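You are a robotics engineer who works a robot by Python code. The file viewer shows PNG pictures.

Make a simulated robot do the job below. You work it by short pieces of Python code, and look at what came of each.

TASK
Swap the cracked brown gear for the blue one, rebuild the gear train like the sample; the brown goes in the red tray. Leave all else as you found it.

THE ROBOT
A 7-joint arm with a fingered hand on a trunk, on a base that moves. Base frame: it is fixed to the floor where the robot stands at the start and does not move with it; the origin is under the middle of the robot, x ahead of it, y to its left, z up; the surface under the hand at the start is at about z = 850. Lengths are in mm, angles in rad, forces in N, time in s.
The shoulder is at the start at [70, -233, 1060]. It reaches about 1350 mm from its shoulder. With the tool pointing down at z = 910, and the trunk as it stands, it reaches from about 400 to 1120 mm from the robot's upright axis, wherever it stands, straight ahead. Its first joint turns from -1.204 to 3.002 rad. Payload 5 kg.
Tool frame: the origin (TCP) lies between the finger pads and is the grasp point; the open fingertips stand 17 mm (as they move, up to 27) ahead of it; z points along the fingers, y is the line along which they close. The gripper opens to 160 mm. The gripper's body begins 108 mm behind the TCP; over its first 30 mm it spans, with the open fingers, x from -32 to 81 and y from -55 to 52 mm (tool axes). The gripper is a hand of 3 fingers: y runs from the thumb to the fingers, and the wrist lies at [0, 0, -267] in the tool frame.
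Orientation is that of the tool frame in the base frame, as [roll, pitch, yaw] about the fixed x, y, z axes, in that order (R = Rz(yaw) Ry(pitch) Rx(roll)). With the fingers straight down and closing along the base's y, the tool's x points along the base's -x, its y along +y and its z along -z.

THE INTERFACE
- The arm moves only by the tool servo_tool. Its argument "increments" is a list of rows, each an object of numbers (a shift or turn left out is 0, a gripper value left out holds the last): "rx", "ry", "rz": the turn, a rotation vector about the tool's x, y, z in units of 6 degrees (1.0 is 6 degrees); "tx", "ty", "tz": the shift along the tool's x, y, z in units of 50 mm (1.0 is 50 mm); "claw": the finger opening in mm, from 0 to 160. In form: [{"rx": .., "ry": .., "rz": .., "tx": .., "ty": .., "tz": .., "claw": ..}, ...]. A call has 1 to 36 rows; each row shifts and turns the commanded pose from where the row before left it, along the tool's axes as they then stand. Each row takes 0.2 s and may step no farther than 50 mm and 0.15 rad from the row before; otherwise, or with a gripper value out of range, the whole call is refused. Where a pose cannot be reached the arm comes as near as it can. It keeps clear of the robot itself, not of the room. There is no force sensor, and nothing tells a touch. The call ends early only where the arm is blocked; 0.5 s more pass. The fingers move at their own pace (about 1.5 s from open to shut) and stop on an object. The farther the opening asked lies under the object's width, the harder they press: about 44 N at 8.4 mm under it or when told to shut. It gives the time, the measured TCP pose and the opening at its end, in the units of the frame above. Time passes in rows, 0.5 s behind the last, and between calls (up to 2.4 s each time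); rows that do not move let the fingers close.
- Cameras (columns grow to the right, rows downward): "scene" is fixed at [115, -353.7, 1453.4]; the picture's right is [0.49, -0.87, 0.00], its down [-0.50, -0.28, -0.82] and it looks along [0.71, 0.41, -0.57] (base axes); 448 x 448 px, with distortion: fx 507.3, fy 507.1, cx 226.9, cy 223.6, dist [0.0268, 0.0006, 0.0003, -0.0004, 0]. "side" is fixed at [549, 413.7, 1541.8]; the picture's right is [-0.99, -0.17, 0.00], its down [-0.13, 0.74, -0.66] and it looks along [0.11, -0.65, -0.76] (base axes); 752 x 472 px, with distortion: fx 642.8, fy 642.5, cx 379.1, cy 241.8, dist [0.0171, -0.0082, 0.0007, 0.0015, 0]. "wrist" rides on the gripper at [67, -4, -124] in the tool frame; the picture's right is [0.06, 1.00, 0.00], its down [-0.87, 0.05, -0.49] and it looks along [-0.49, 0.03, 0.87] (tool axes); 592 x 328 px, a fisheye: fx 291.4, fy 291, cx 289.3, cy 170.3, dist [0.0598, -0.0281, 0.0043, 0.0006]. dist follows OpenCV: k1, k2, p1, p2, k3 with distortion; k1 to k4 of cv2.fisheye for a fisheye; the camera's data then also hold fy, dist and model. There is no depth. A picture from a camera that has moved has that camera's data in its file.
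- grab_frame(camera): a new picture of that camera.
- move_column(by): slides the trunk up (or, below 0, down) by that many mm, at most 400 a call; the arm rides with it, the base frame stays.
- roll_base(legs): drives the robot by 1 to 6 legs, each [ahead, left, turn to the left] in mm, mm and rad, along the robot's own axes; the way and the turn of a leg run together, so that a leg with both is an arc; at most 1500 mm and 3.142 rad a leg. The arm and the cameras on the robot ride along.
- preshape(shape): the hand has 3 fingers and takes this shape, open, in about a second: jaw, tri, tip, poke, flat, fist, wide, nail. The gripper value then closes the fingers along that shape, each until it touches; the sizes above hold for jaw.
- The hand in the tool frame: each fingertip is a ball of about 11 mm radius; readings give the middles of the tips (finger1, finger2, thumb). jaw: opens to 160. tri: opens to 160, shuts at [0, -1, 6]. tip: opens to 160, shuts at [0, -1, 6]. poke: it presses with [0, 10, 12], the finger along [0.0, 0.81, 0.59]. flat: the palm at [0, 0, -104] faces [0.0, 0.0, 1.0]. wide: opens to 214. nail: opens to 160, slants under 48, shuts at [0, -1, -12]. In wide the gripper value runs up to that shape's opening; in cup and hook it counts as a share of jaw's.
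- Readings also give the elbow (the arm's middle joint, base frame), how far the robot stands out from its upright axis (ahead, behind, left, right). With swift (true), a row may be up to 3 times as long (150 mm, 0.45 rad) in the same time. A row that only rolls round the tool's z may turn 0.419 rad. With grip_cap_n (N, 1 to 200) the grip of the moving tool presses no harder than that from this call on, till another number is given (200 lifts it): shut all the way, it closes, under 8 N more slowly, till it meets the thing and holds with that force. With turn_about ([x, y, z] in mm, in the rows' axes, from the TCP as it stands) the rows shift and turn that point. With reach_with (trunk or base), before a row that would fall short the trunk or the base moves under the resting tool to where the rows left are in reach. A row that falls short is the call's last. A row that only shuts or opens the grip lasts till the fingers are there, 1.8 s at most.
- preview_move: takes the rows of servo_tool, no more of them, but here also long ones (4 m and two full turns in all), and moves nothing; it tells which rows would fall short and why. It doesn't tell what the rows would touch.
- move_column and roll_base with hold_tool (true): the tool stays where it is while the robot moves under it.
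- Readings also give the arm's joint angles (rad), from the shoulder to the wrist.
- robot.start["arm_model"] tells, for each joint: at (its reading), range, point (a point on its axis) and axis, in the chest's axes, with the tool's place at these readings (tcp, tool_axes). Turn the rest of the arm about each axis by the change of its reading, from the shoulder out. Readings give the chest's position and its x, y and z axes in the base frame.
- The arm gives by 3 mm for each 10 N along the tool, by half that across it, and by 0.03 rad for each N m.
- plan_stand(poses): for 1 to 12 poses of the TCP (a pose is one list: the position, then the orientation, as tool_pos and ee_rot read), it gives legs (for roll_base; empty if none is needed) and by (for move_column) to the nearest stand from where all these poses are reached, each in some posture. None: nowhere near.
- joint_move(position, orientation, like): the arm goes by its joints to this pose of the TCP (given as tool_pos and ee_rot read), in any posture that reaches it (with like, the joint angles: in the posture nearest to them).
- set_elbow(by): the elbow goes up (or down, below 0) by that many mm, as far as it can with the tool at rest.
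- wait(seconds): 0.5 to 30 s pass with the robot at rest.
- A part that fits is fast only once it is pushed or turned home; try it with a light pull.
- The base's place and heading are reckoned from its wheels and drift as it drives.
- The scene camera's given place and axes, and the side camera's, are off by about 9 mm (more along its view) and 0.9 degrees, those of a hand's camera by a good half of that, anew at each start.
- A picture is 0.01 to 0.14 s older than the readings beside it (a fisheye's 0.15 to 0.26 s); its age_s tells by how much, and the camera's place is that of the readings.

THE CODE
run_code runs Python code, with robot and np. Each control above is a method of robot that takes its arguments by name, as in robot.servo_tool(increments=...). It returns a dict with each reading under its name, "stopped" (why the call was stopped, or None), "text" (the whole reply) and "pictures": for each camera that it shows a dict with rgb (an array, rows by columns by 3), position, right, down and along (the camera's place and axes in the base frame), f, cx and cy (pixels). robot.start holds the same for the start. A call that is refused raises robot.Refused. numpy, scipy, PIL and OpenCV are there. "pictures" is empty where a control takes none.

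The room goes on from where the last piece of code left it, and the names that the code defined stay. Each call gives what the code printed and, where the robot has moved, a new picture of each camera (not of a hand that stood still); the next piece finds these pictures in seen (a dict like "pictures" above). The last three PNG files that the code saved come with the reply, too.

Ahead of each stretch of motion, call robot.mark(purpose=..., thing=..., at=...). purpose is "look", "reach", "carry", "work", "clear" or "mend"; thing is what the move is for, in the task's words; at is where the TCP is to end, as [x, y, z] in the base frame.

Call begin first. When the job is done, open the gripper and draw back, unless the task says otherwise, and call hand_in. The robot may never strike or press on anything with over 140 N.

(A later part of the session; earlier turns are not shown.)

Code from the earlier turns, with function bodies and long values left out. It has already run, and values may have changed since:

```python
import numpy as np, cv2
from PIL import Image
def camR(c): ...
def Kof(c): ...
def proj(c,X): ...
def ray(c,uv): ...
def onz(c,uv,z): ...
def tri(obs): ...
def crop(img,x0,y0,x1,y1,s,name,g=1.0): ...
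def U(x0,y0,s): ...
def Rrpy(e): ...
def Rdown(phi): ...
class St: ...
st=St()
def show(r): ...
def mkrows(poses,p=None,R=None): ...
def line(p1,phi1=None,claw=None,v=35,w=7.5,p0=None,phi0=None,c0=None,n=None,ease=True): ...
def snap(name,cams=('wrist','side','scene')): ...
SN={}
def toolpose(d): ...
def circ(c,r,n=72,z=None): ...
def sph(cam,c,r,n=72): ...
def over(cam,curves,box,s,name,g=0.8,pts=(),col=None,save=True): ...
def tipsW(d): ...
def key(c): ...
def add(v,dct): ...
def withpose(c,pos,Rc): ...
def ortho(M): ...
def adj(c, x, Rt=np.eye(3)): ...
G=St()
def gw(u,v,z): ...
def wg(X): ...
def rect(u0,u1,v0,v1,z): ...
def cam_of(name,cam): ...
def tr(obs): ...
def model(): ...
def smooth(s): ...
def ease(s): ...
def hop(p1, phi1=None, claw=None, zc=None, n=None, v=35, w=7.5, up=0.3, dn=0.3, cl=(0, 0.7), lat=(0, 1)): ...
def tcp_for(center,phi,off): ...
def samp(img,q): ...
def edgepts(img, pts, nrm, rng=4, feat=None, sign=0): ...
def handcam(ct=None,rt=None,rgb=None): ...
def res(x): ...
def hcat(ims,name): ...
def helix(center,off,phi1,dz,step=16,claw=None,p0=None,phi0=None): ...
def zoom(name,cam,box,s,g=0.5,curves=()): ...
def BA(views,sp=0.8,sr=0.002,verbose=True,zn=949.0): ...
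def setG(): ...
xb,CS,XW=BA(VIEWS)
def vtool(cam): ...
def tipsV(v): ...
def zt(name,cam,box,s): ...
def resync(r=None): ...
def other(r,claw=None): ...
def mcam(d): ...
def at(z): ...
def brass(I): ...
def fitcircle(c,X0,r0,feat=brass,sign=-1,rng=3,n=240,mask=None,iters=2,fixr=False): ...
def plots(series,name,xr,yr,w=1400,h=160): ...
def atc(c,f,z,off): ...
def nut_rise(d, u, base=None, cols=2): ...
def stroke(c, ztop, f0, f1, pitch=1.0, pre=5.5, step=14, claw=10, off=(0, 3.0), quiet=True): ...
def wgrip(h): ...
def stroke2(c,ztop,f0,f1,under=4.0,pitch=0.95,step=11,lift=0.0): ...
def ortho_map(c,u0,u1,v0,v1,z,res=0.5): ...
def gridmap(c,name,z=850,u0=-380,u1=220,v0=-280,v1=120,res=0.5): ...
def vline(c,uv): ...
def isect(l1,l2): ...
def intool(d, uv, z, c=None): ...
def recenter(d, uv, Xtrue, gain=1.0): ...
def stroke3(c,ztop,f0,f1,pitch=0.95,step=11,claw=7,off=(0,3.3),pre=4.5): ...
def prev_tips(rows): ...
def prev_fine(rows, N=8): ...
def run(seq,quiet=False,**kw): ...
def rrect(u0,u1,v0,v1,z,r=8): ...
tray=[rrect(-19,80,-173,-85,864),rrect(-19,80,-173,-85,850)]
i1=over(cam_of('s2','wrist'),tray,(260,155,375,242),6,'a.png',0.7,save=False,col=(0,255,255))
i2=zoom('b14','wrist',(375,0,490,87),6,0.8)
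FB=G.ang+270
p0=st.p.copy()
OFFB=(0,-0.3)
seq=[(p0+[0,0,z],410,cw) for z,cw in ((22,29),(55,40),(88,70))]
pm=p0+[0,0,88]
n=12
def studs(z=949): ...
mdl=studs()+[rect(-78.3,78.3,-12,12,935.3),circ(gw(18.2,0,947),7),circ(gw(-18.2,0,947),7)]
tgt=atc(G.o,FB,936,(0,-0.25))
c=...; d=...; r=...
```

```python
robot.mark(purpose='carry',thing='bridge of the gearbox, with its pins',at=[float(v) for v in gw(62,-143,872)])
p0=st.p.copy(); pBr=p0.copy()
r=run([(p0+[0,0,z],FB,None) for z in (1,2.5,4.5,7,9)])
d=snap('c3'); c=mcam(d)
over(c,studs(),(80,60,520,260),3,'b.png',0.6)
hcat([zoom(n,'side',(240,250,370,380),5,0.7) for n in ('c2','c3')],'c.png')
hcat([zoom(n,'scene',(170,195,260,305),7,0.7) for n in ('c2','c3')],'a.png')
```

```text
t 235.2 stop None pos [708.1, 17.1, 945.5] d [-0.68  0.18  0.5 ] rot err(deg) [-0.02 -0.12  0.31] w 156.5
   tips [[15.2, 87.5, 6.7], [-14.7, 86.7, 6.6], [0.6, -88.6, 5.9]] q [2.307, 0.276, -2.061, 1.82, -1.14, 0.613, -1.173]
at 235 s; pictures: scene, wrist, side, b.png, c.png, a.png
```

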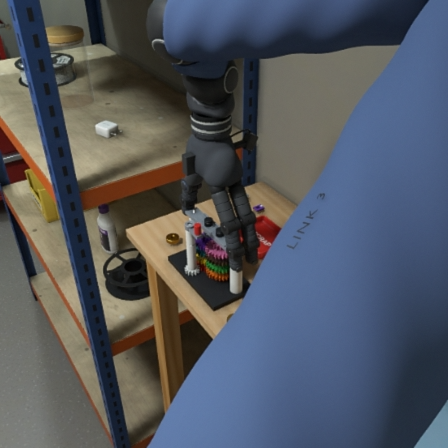

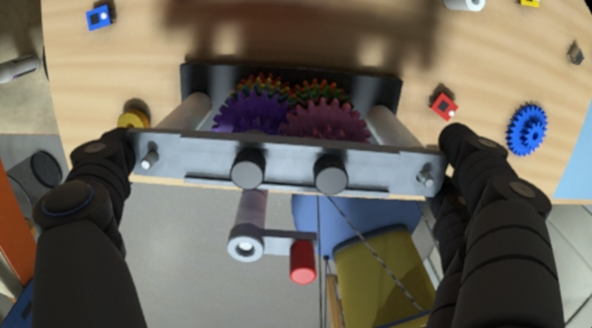

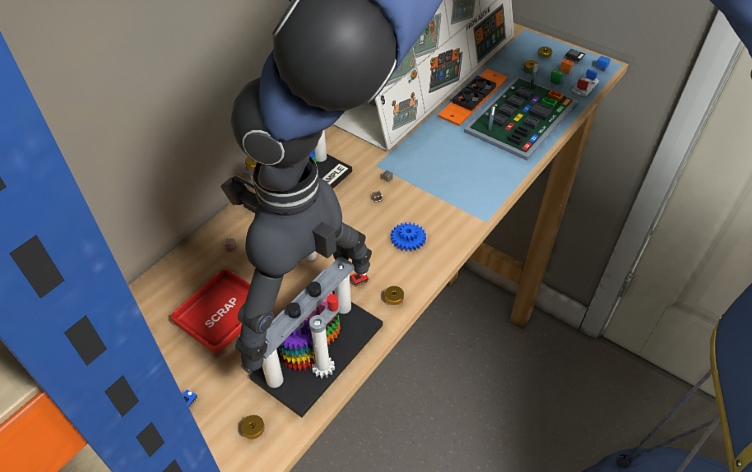

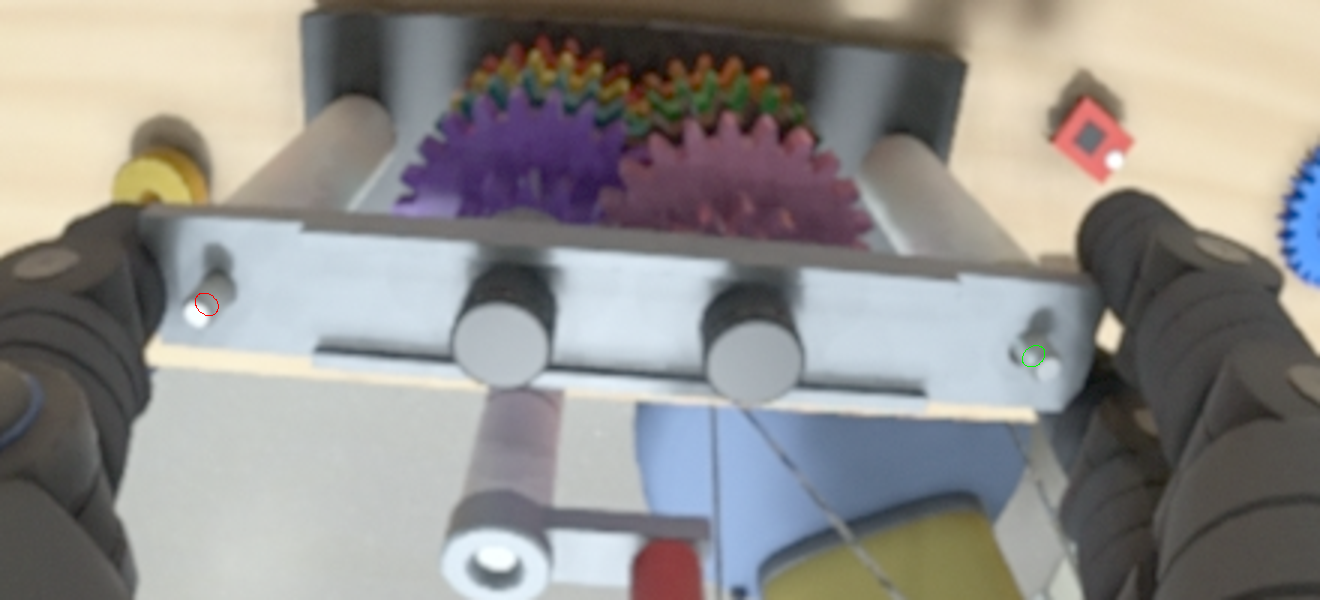

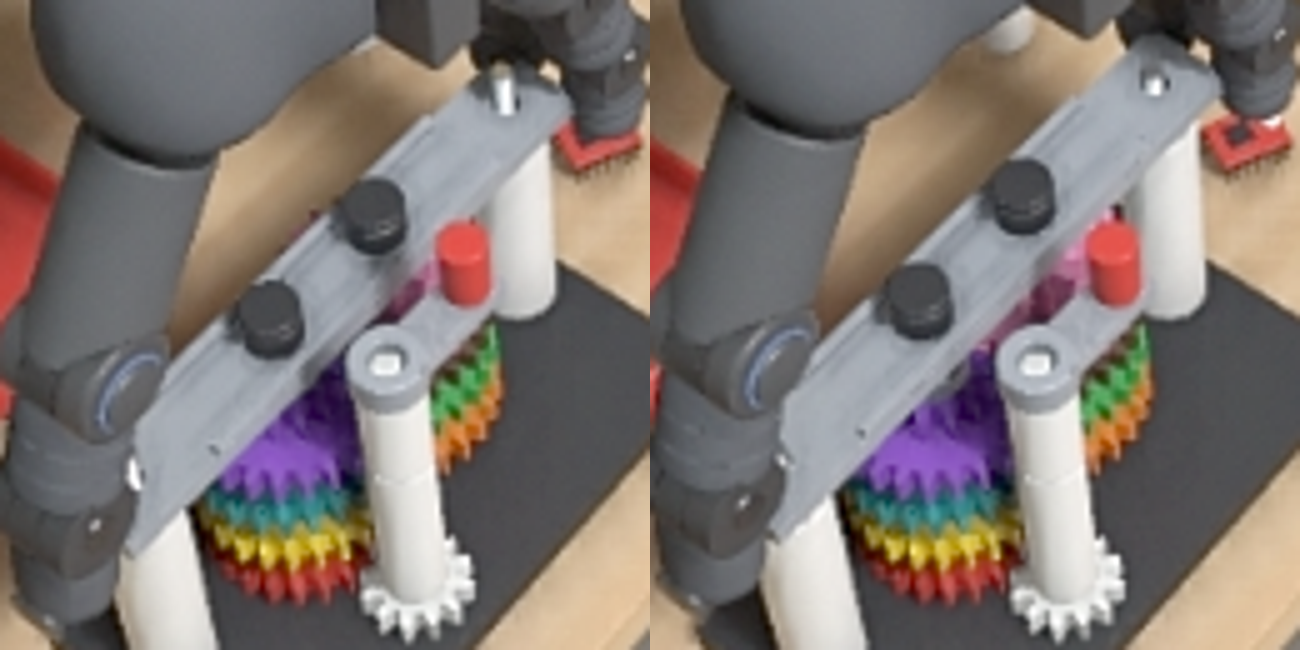

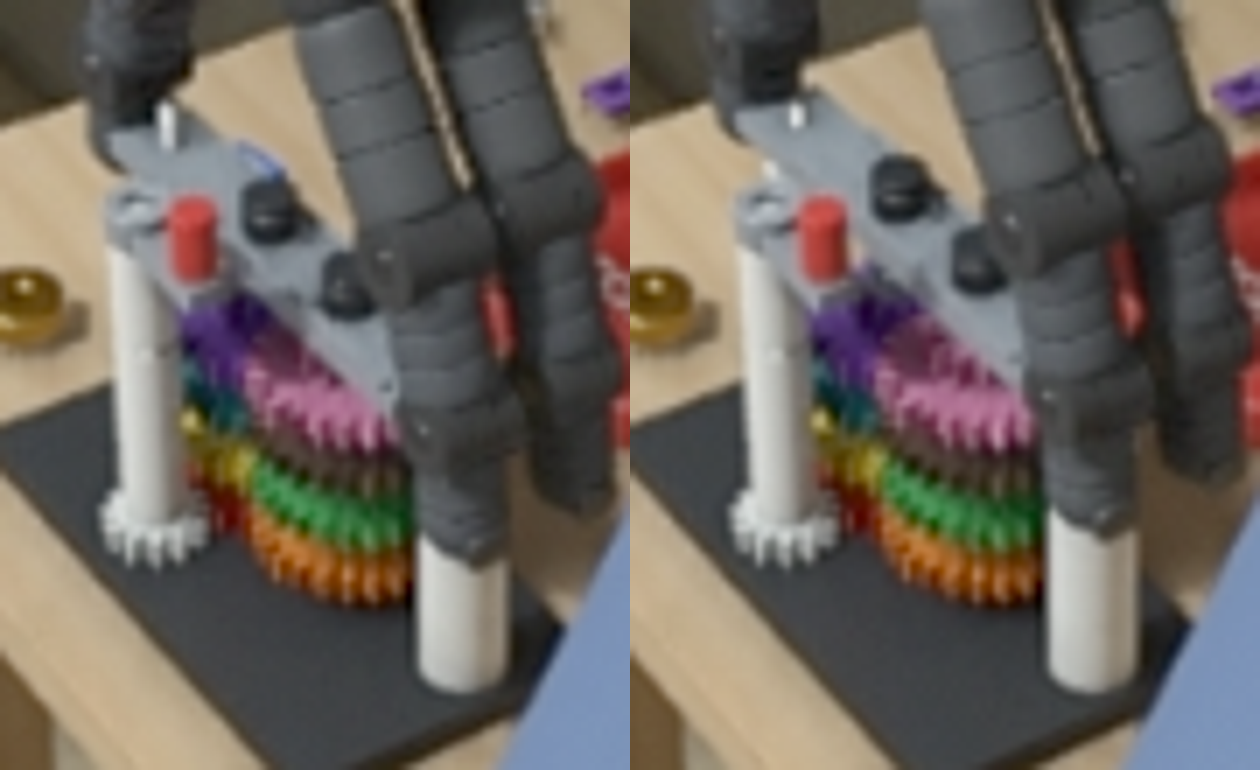

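```python
import inspect
d=SN['c3']
crop(d['wrist']['rgb'],140,40,440,240,4,'w.png',0.7)
crop(d['side']['rgb'],230,250,390,400,6,'s.png',0.7)
print(proj(CS['scene'],gw(0,0,900)))
x,y=proj(CS['scene'],gw(0,0,900))[0].astype(int)
crop(d['scene']['rgb'],x-80,y-70,x+80,y+60,6,'c.png',0.7)
```

```text
[[214.45 249.89]]
at 235 s; pictures: w.png, s.png, c.png
```

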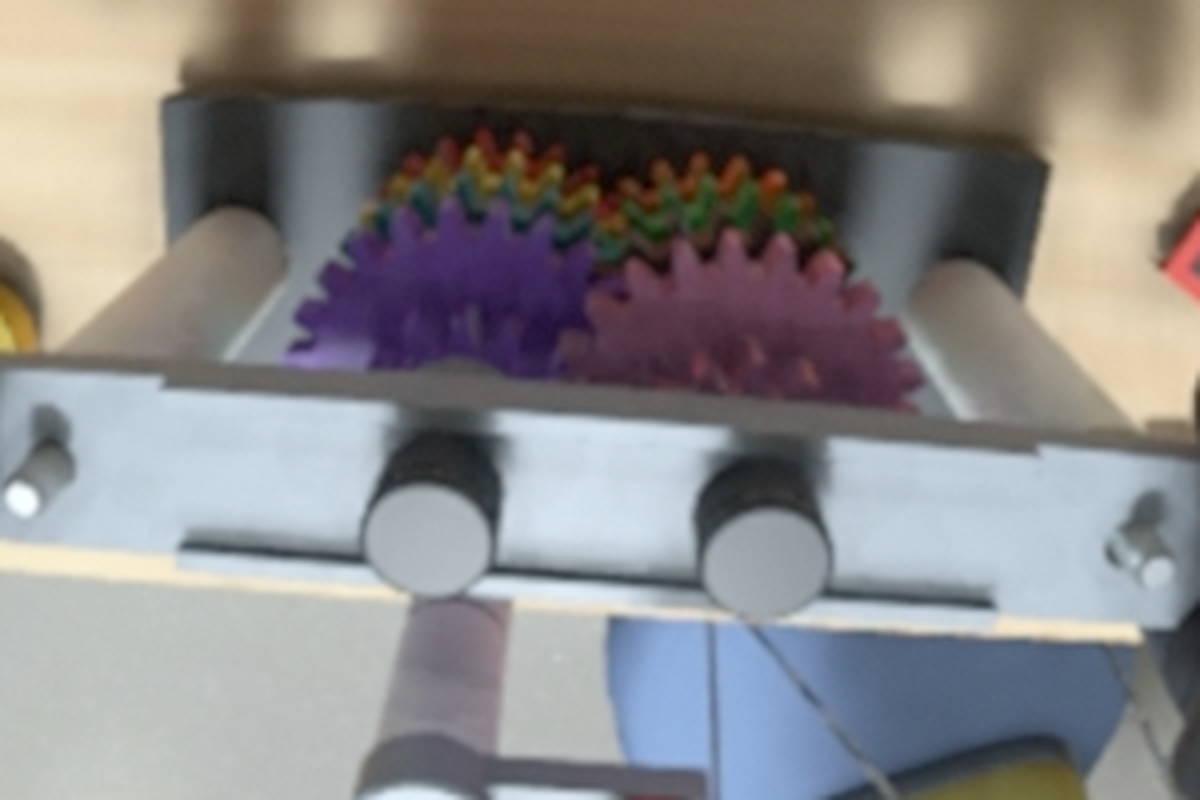

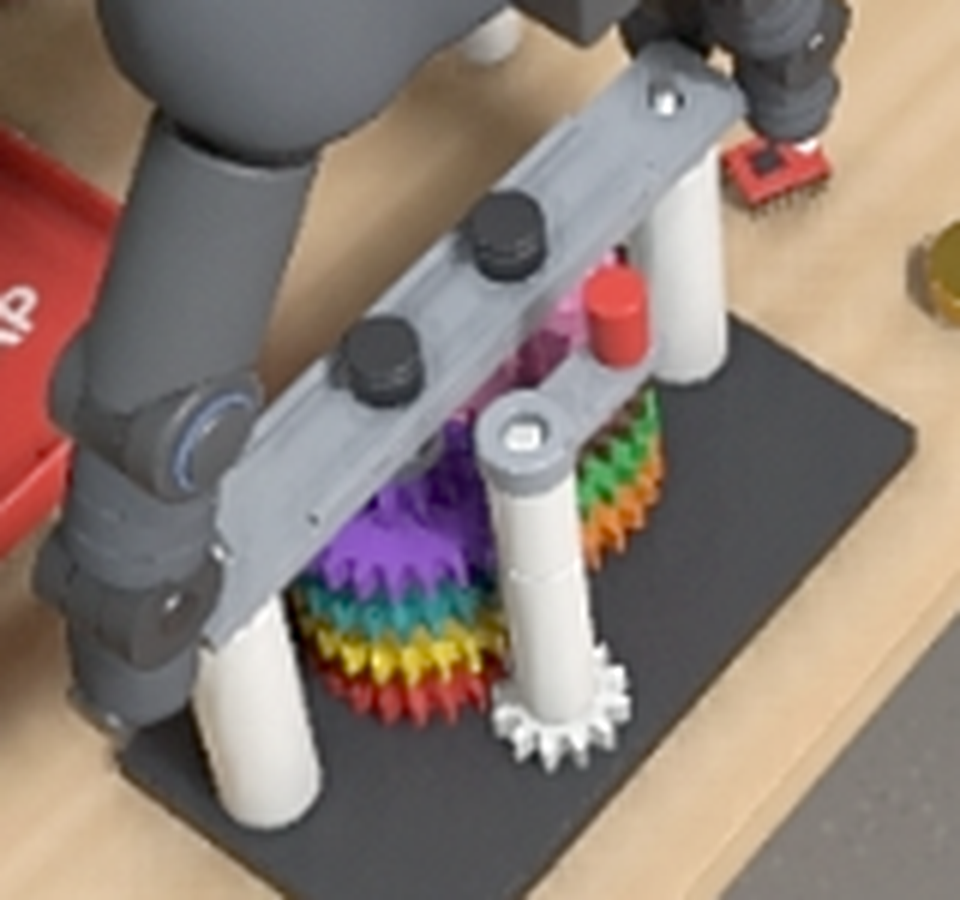

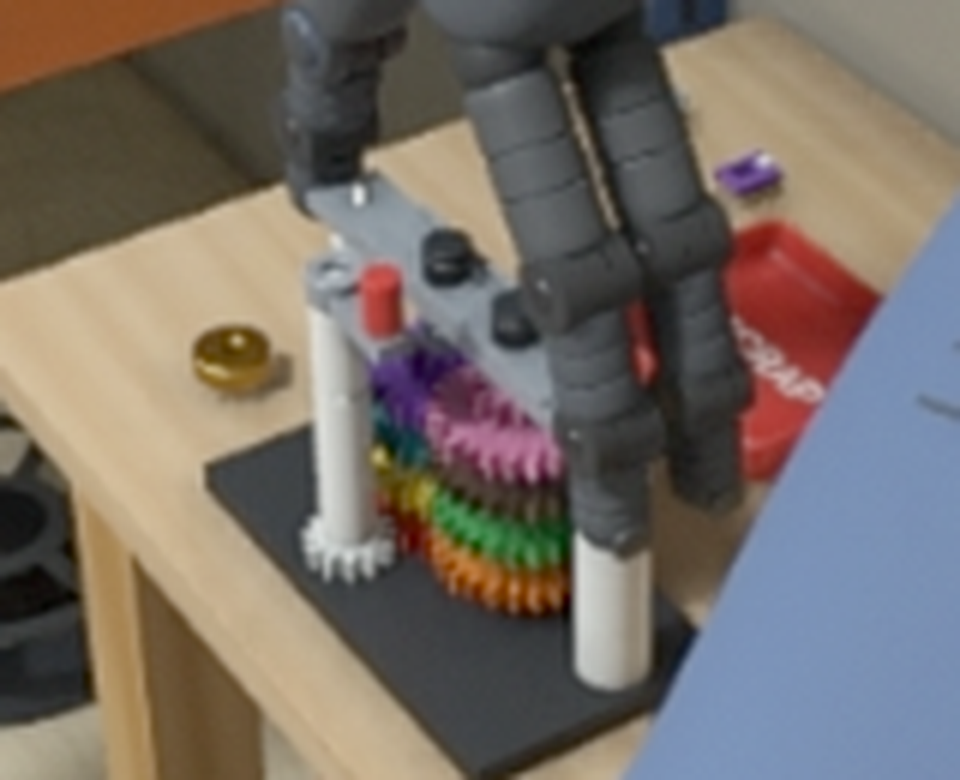

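```python
ims=[]
for n in ('s0','c1','c2','c3'):
    ims.append(zoom(n,'side',(270,280,350,370),6,0.7))
hcat(ims,'s.png')
ims=[]
for n in ('c1','c2','c3'):
    ims.append(zoom(n,'wrist',(200,70,380,200),4,0.6))
hcat(ims,'w.png')
s0=SN['s0']
Image.fromarray(s0['side']['rgb']).resize((1504,944),Image.LANCZOS).save('c.png')
```

```text
at 235 s; pictures: s.png, c.png
```

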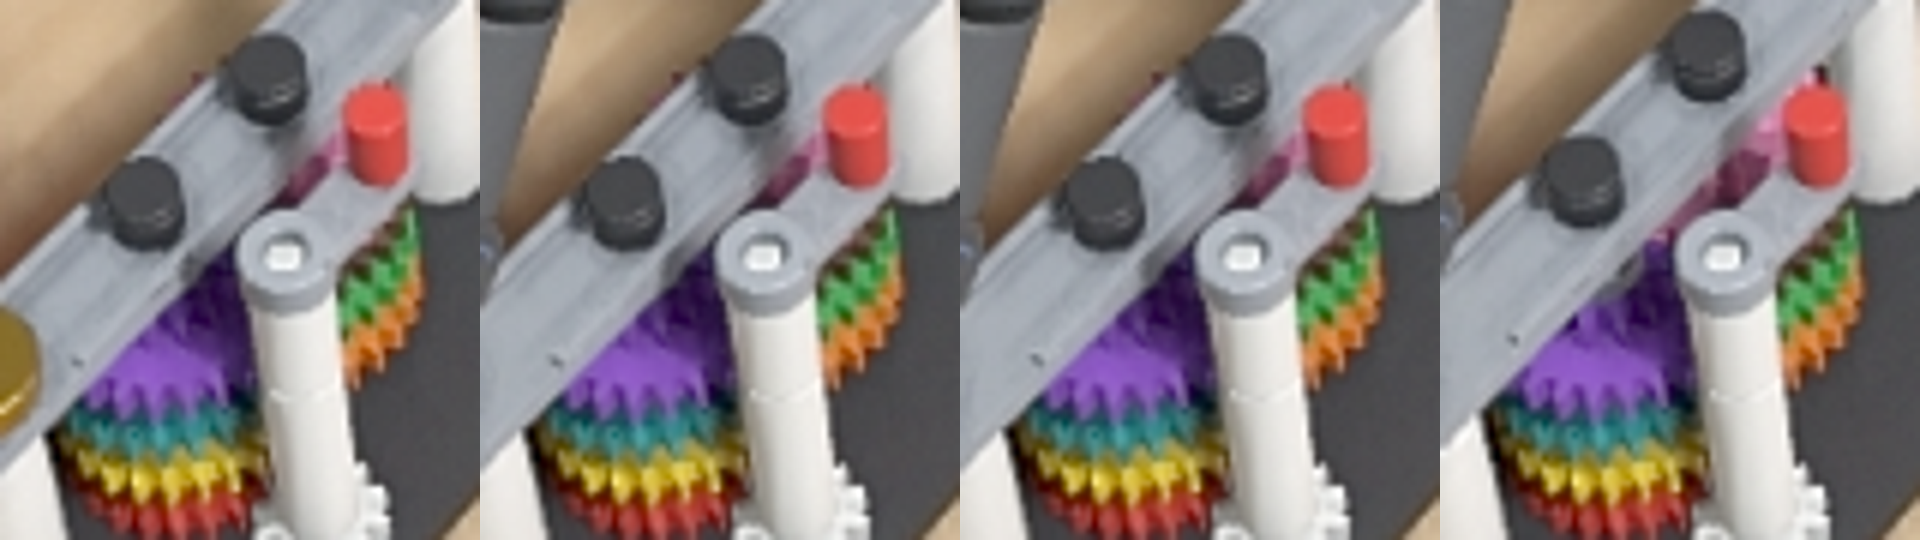

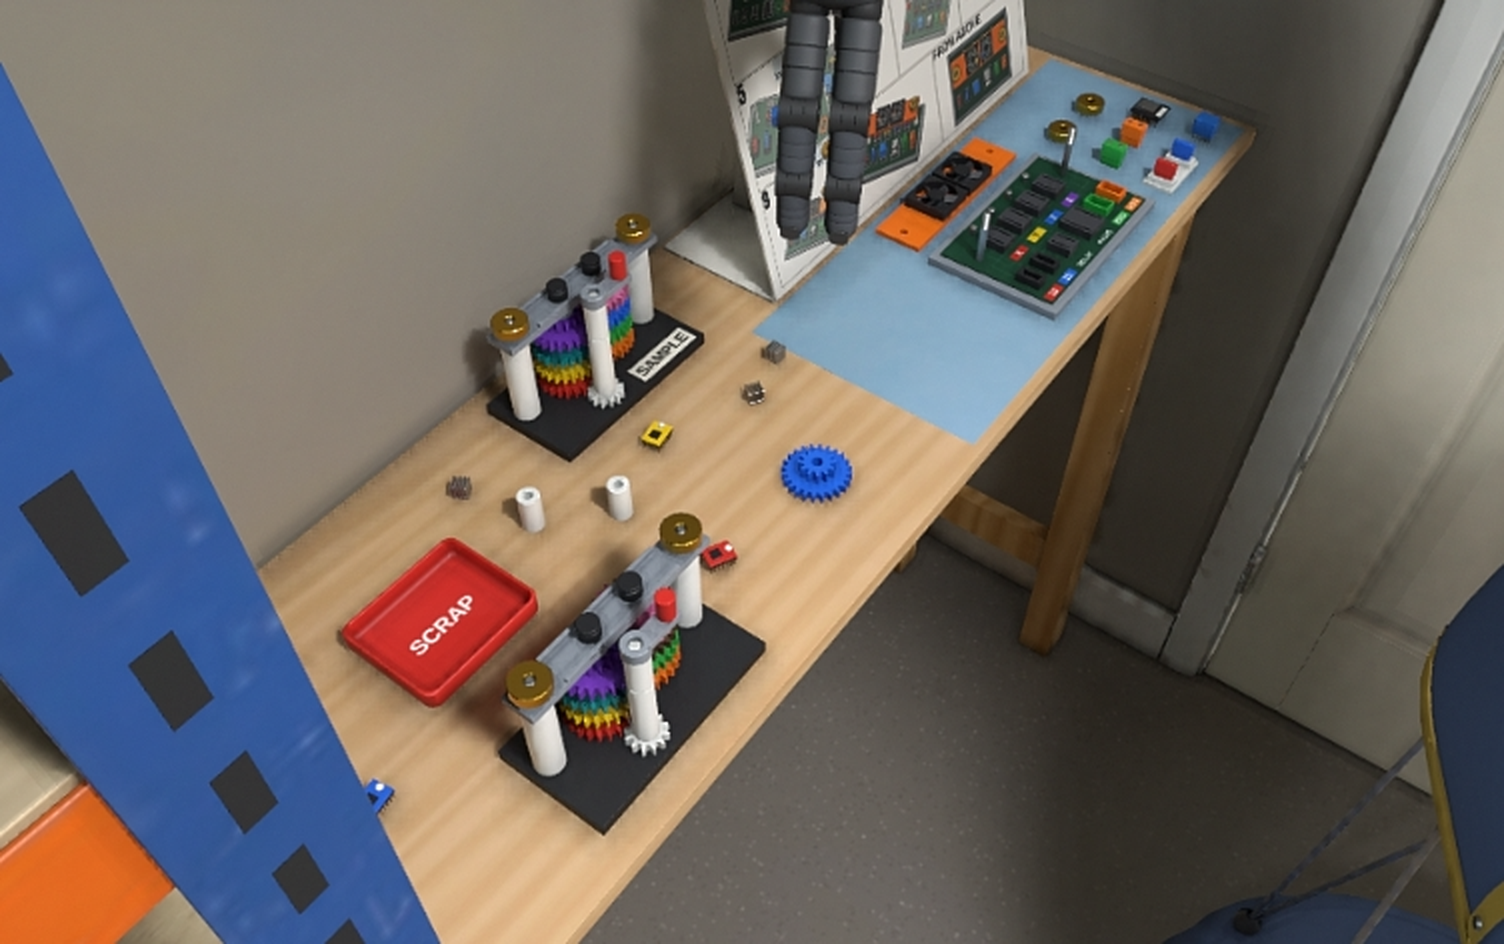

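```python
r=run(line([pBr[0],pBr[1],972],n=5))
d=snap('c4')
crop(d['wrist']['rgb'],140,40,440,240,4,'w.png',0.7)
crop(d['side']['rgb'],230,240,390,400,6,'s.png',0.7)
x,y=proj(CS['scene'],gw(0,0,910))[0].astype(int)
crop(d['scene']['rgb'],x-80,y-70,x+80,y+60,6,'c.png',0.7)
```

```text
t 236.5 stop None pos [708.1, 16.3, 972.8] d [-0.68 -0.62  0.8 ] rot err(deg) [ 0.   -0.07  0.02] w 156.5
   tips [[15.2, 87.5, 6.7], [-14.7, 86.7, 6.6], [0.6, -88.6, 5.9]] q [2.335, 0.274, -2.051, 1.799, -1.166, 0.653, -1.192]
at 236 s; pictures: scene, wrist, side, w.png, s.png, c.png
```

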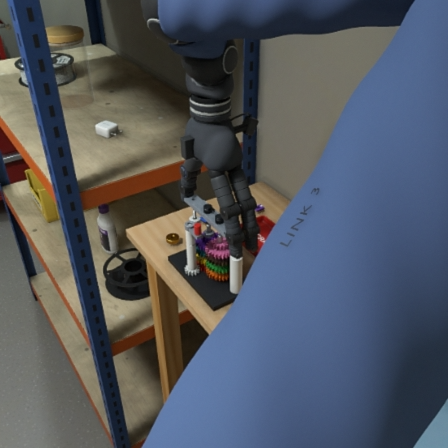

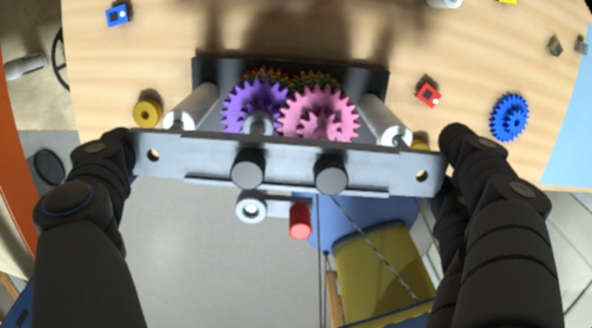

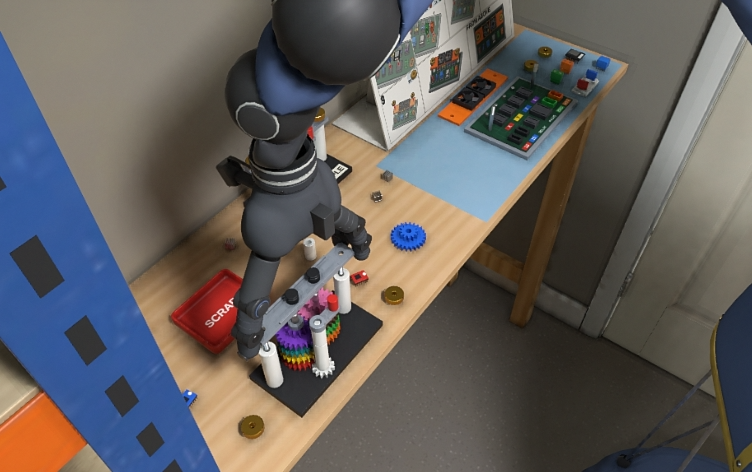

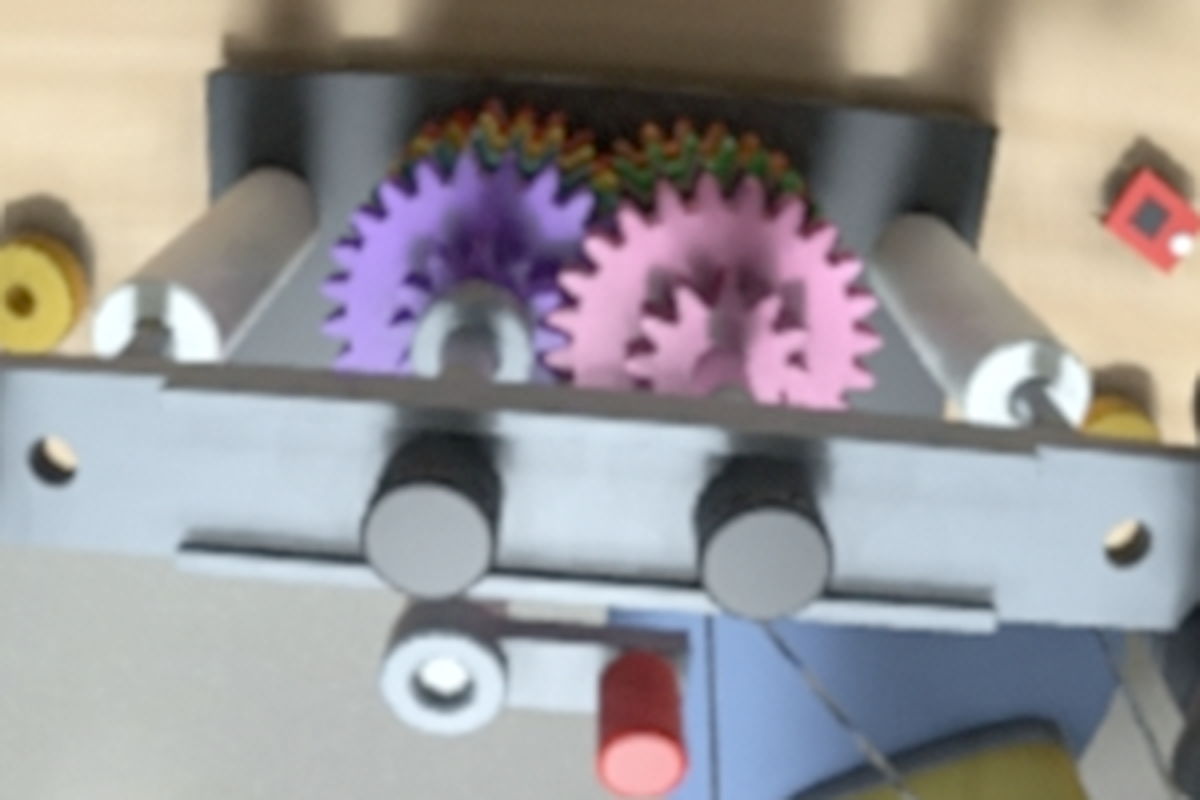

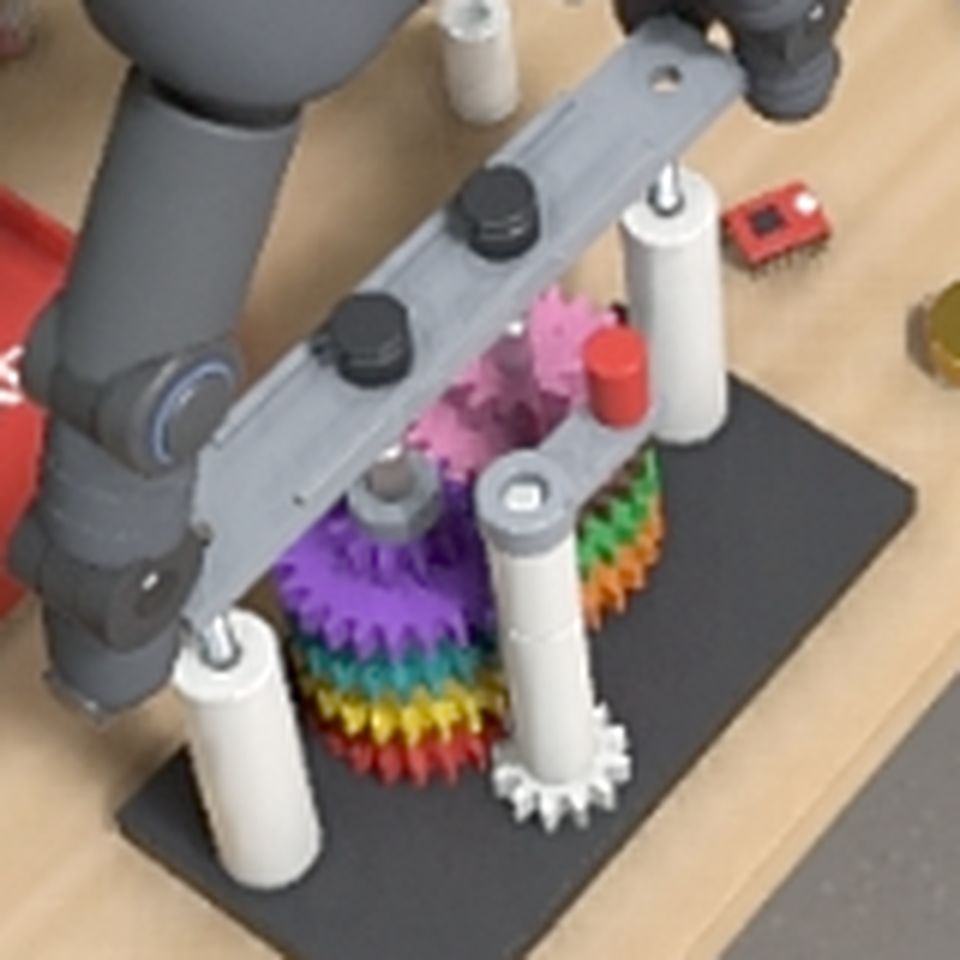

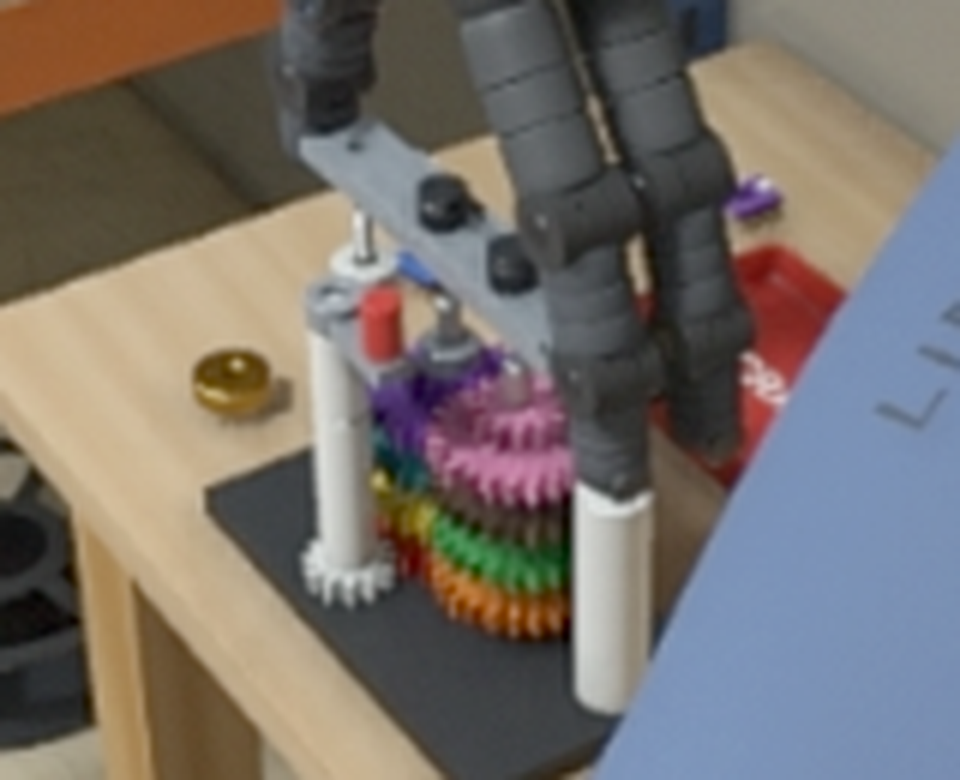

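```python
d=SN['c4']; wc=mcam(d); sc=dict(CS['side']); sc['rgb']=d['side']['rgb']; cc=dict(CS['scene']); cc['rgb']=d['scene']['rgb']
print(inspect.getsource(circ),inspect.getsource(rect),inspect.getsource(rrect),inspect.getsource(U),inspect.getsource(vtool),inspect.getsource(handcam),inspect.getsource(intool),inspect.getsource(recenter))
Us=U(230,240,6)
for nm,uv,ax in (('tip1',(392,452),18.2),('tip2',(515,327),-18.2)):
    p=Us(*uv)
    for z in (930,935,940,945):
        print(nm,z,wg(onz(sc,p,z)))
def grect(u0,u1,v0,v1,z): return np.array([gw(u0,v0,z),gw(u1,v0,z),gw(u1,v1,z),gw(u0,v1,z),gw(u0,v0,z)])
c0=dict(CS['side']); c0['rgb']=SN['s0']['side']['rgb']
over(c0,[grect(-17,82,-169,-87,865),grect(50,74,-139-78.3,-139+78.3,865)],(120,230,330,400),5,'s.png')
```

```text
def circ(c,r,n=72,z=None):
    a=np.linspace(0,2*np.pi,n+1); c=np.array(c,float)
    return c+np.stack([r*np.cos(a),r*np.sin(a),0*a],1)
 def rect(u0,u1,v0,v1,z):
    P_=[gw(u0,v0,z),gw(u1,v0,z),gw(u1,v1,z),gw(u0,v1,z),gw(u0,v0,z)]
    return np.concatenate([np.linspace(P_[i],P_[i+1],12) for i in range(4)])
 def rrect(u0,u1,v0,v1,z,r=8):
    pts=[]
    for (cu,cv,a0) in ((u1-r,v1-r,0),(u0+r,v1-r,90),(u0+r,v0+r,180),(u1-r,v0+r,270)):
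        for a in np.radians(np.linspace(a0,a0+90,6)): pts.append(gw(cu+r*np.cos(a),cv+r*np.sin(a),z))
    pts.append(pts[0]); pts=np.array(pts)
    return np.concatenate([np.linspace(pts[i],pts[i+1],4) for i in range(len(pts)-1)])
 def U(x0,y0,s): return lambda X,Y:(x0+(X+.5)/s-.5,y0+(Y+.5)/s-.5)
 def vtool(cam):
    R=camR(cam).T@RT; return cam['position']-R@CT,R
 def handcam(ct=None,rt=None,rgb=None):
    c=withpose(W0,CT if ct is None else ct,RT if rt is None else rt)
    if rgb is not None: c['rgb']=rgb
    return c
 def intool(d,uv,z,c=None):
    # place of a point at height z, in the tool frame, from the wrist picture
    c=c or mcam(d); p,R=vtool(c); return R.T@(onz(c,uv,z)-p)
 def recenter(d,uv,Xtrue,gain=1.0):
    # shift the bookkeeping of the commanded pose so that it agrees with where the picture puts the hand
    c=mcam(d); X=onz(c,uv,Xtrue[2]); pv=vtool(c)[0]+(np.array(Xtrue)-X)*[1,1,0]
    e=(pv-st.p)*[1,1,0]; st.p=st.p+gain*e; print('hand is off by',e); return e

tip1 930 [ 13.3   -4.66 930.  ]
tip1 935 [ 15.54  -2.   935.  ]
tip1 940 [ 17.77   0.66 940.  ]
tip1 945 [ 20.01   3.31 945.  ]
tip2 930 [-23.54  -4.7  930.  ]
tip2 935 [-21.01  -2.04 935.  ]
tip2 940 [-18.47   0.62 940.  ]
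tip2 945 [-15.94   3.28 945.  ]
at 236 s; pictures: s.png
```

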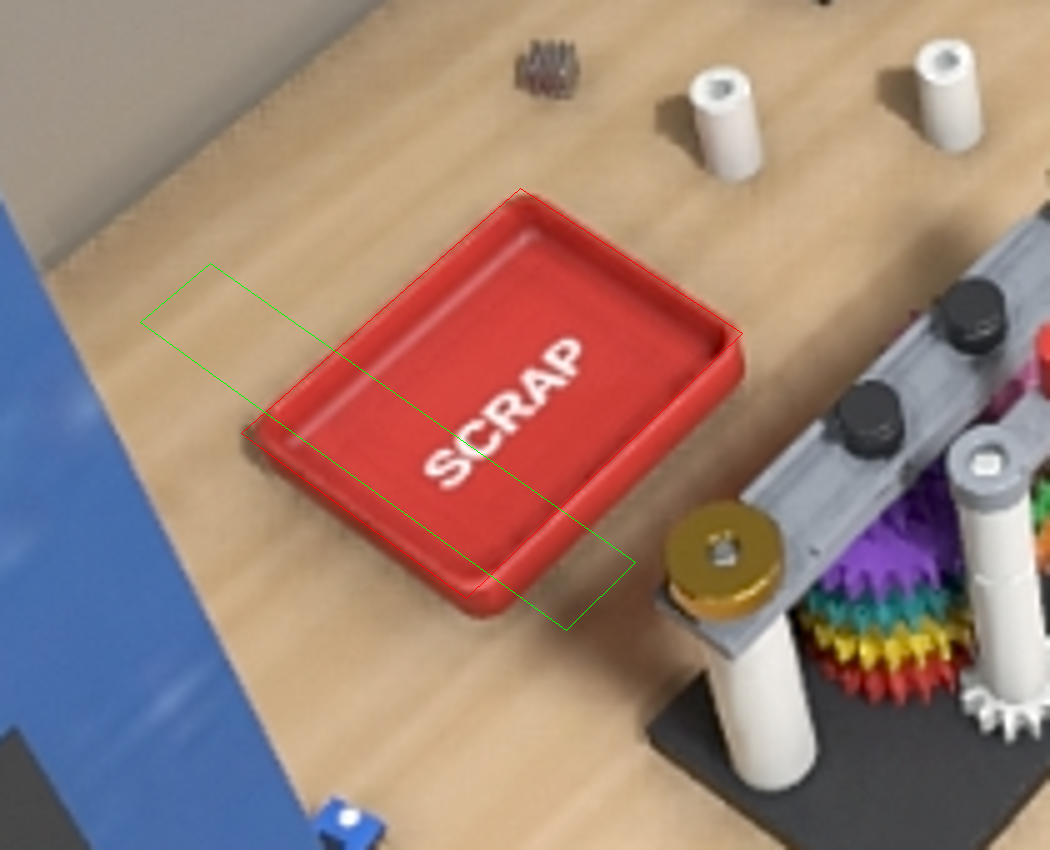

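```python
am=robot.start['arm_model']
print(am)
def prev(seq):
    poses=[(np.array(p,float),Rdown(f),None) for p,f,_ in seq]
    return robot.preview_move(increments=mkrows(poses))['text']
s1=line(gw(62,-139,990),423.2,n=6)+line(gw(62,-139,871),423.2,p0=gw(62,-139,990),phi0=423.2,n=2)+line(gw(62,-139,990),423.2,p0=gw(62,-139,871),phi0=423.2,n=2)
for f in (445,450,455,460):
    s2=line(gw(-18.2,0,990),f,p0=gw(62,-139,990),phi0=423.2,n=4)+line(gw(-18.2,0,925),f,p0=gw(-18.2,0,990),phi0=f,n=2)
    print(f,prev(s1+s2))
```

```text
{'at': [2.61572, 0.76917, -2.19824, 2.00311, -1.46067, 0.69708, 1.03707], 'range': [[-1.15192, 2.96706], [-0.40143, 2.56563], [-2.56563, 2.56563], [0.03491, 2.51327], [-1.46608, 1.46608], [-2.00713, 2.00713], [-3.00197, 3.00197]], 'point': [[66.5, -140.7, 1.4], [66.5, -228.6, 1.7], [126.9, -345.4, 107.2], [297.6, -595.8, 360.3], [562.8, -262.8, 347.7], [615.3, -294.2, 276.0], [615.6, -294.6, 221.0]], 'axis': [[0.0, -1.0, 0.0043], [0.8666, -0.0022, -0.4991], [0.3586, -0.6929, 0.6256], [-0.4976, 0.4251, 0.7561], [0.6565, -0.3851, 0.6486], [0.5088, 0.8609, -0.0038], [0.0056, -0.0077, -1.0]], 'slides': [False, False, False, False, False, False, False], 'tcp': [616.8, -296.2, 9.3], 'tool_axes': [[-1.0, 0.0, -0.0056], [0.0, 1.0, -0.0077], [0.0056, -0.0077, -1.0]]}
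445 every row is in reach
fingertips at the last pose, as now bent (base frame): [[788.0, 8.0, 919.0], [785.0, -22.0, 919.0], [612.0, 8.0, 919.0]]
450 every row is in reach
fingertips at the last pose, as now bent (base frame): [[787.0, 15.0, 919.0], [787.0, -15.0, 919.0], [612.0, 0.0, 919.0]]
455 would fall short: row 14, 15, 16 (row 14: joint 3, 7 at its end (1 is at the shoulder); short by 21.0 mm and 0.087 rad; another posture of the arm reaches the last pose; with reach_with the robot looks for a place from which the rows are in reach)
fingertips at the last pose, as now bent (base frame): [[785.0, 23.0, 919.0], [788.0, -7.0, 919.0], [612.0, -8.0, 919.0]]
460 would fall short: row 13, 14, 15, 16 (row 13: joint 3, 7 at its end (1 is at the shoulder); short by 21.0 mm and 0.087 rad; another posture of the arm reaches the last pose; with reach_with the robot looks for a place from which the rows are in reach)
fingertips at the last pose, as now bent (base frame): [[783.0, 30.0, 919.0], [788.0, 1.0, 919.0], [613.0, -15.0, 919.0]]
at 236 s; pictures: scene, wrist, side
```

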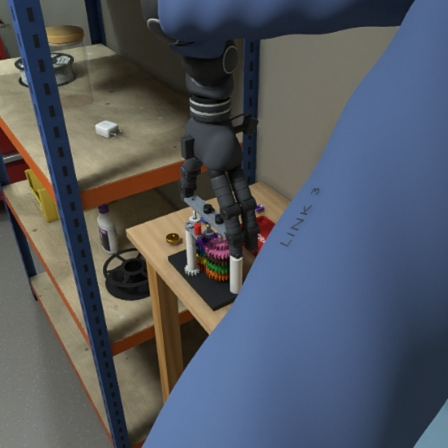

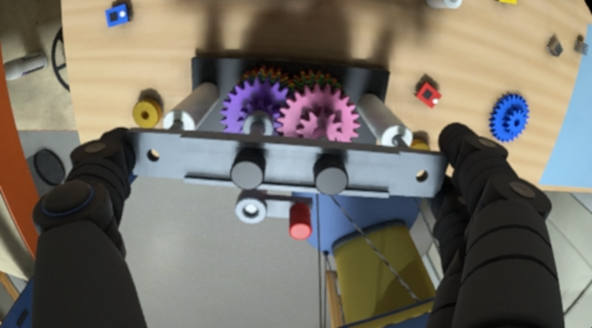

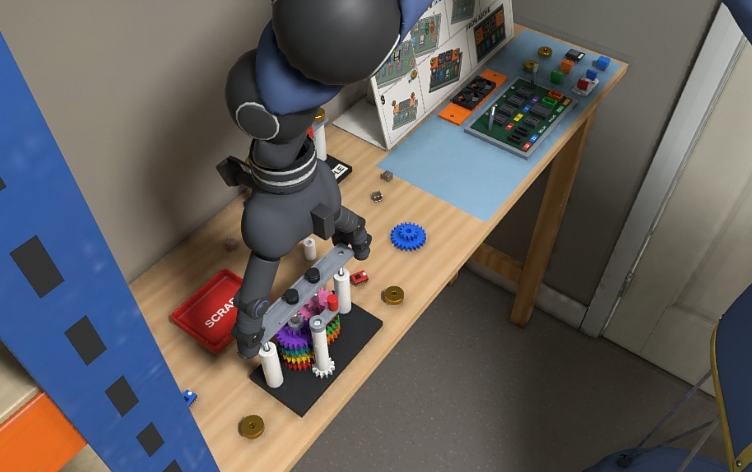

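```python
FP=FB+90
pPark=gw(62,-139,0)+[0,0,871.0]
robot.mark(purpose='carry',thing='bridge of the gearbox (parked across the tray rim)',at=list(map(float,pPark)))
seq=hop(pPark+[0,0,12],FP,zc=982,n=22,up=0.2,dn=0.42,lat=(0,0.72))
r=run(seq)
d=snap('c5')
crop(d['side']['rgb'],120,220,330,400,5,'s.png',0.8)
crop(d['wrist']['rgb'],100,20,500,260,3,'w.png',0.8)
print(r['elbow'] if 'elbow' in r else r.keys())
```

```text
t 241.2 stop None pos [859.9, 10.5, 882.9] d [-0.98  0.68 -0.1 ] rot err(deg) [-0.14 -0.29 -0.04] w 156.2
   tips [[15.1, 86.0, 7.5], [-14.7, 86.7, 6.6], [0.6, -88.6, 5.9]] q [2.267, 0.084, -2.396, 1.489, -0.873, 0.737, -2.864]
[520.9, -251.3, 1400.7]
at 241 s; pictures: scene, wrist, side, s.png, w.png
```

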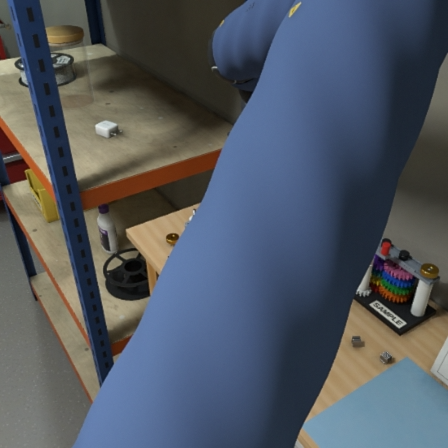

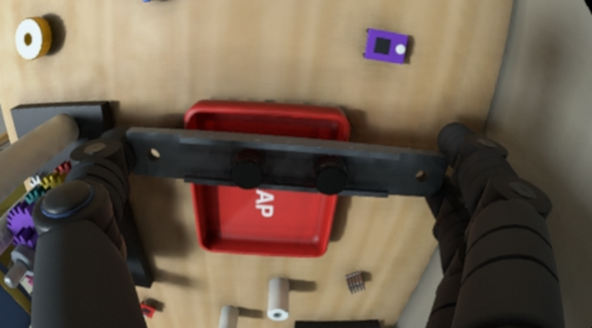

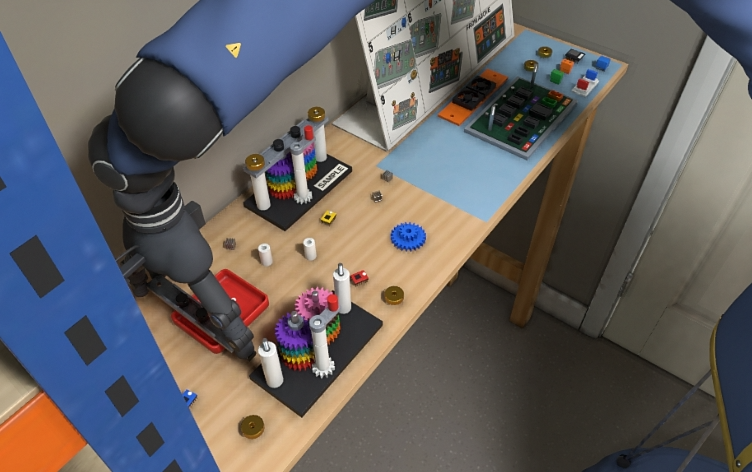

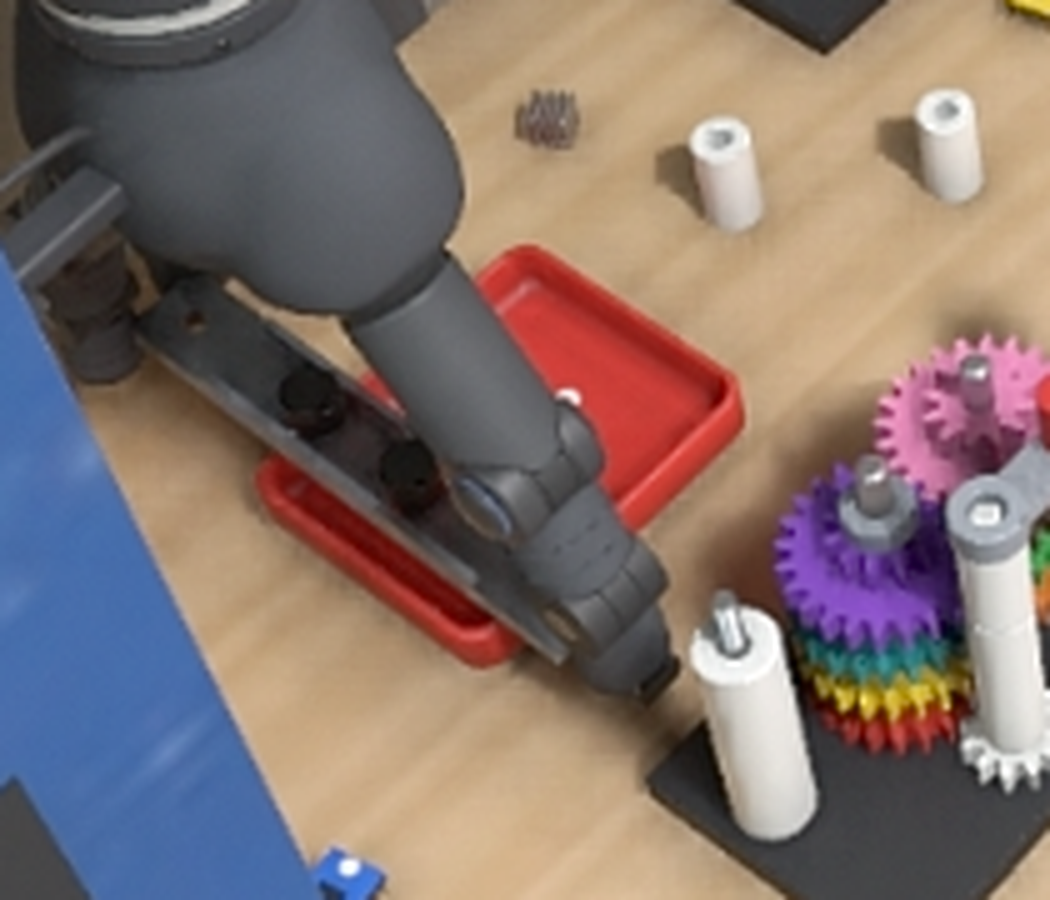

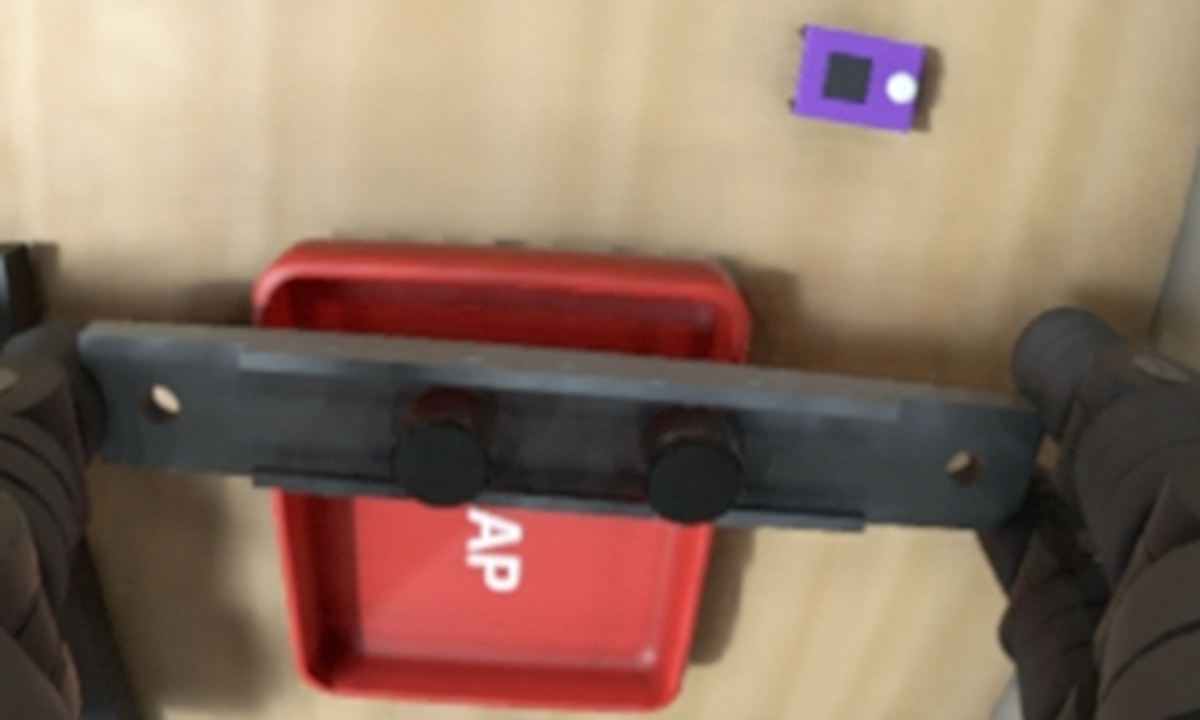

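```python
d=SN['c5']; wc=mcam(d); sc=dict(CS['side']); sc['rgb']=d['side']['rgb']
print(vtool(wc)[0]-st.p)
over(wc,[rrect(-17,82,-169,-87,865,9),rrect(-17,82,-169,-87,849.5,9),rect(50,74,-139-78.3,-139+78.3,883-0.7),rect(-79.7,79.7,-31.5,52.5,855.5)],(0,70,460,300),4,'w.png',0.7)
over(sc,[rrect(-17,82,-169,-87,865,9),rrect(-17,82,-169,-87,849.5,9),rect(50,74,-139-78.3,-139+78.3,883-0.7)],(130,255,290,375),7,'s.png',0.7)
```

```text
[-0.87  2.25  0.1 ]
at 241 s; pictures: w.png, s.png
```

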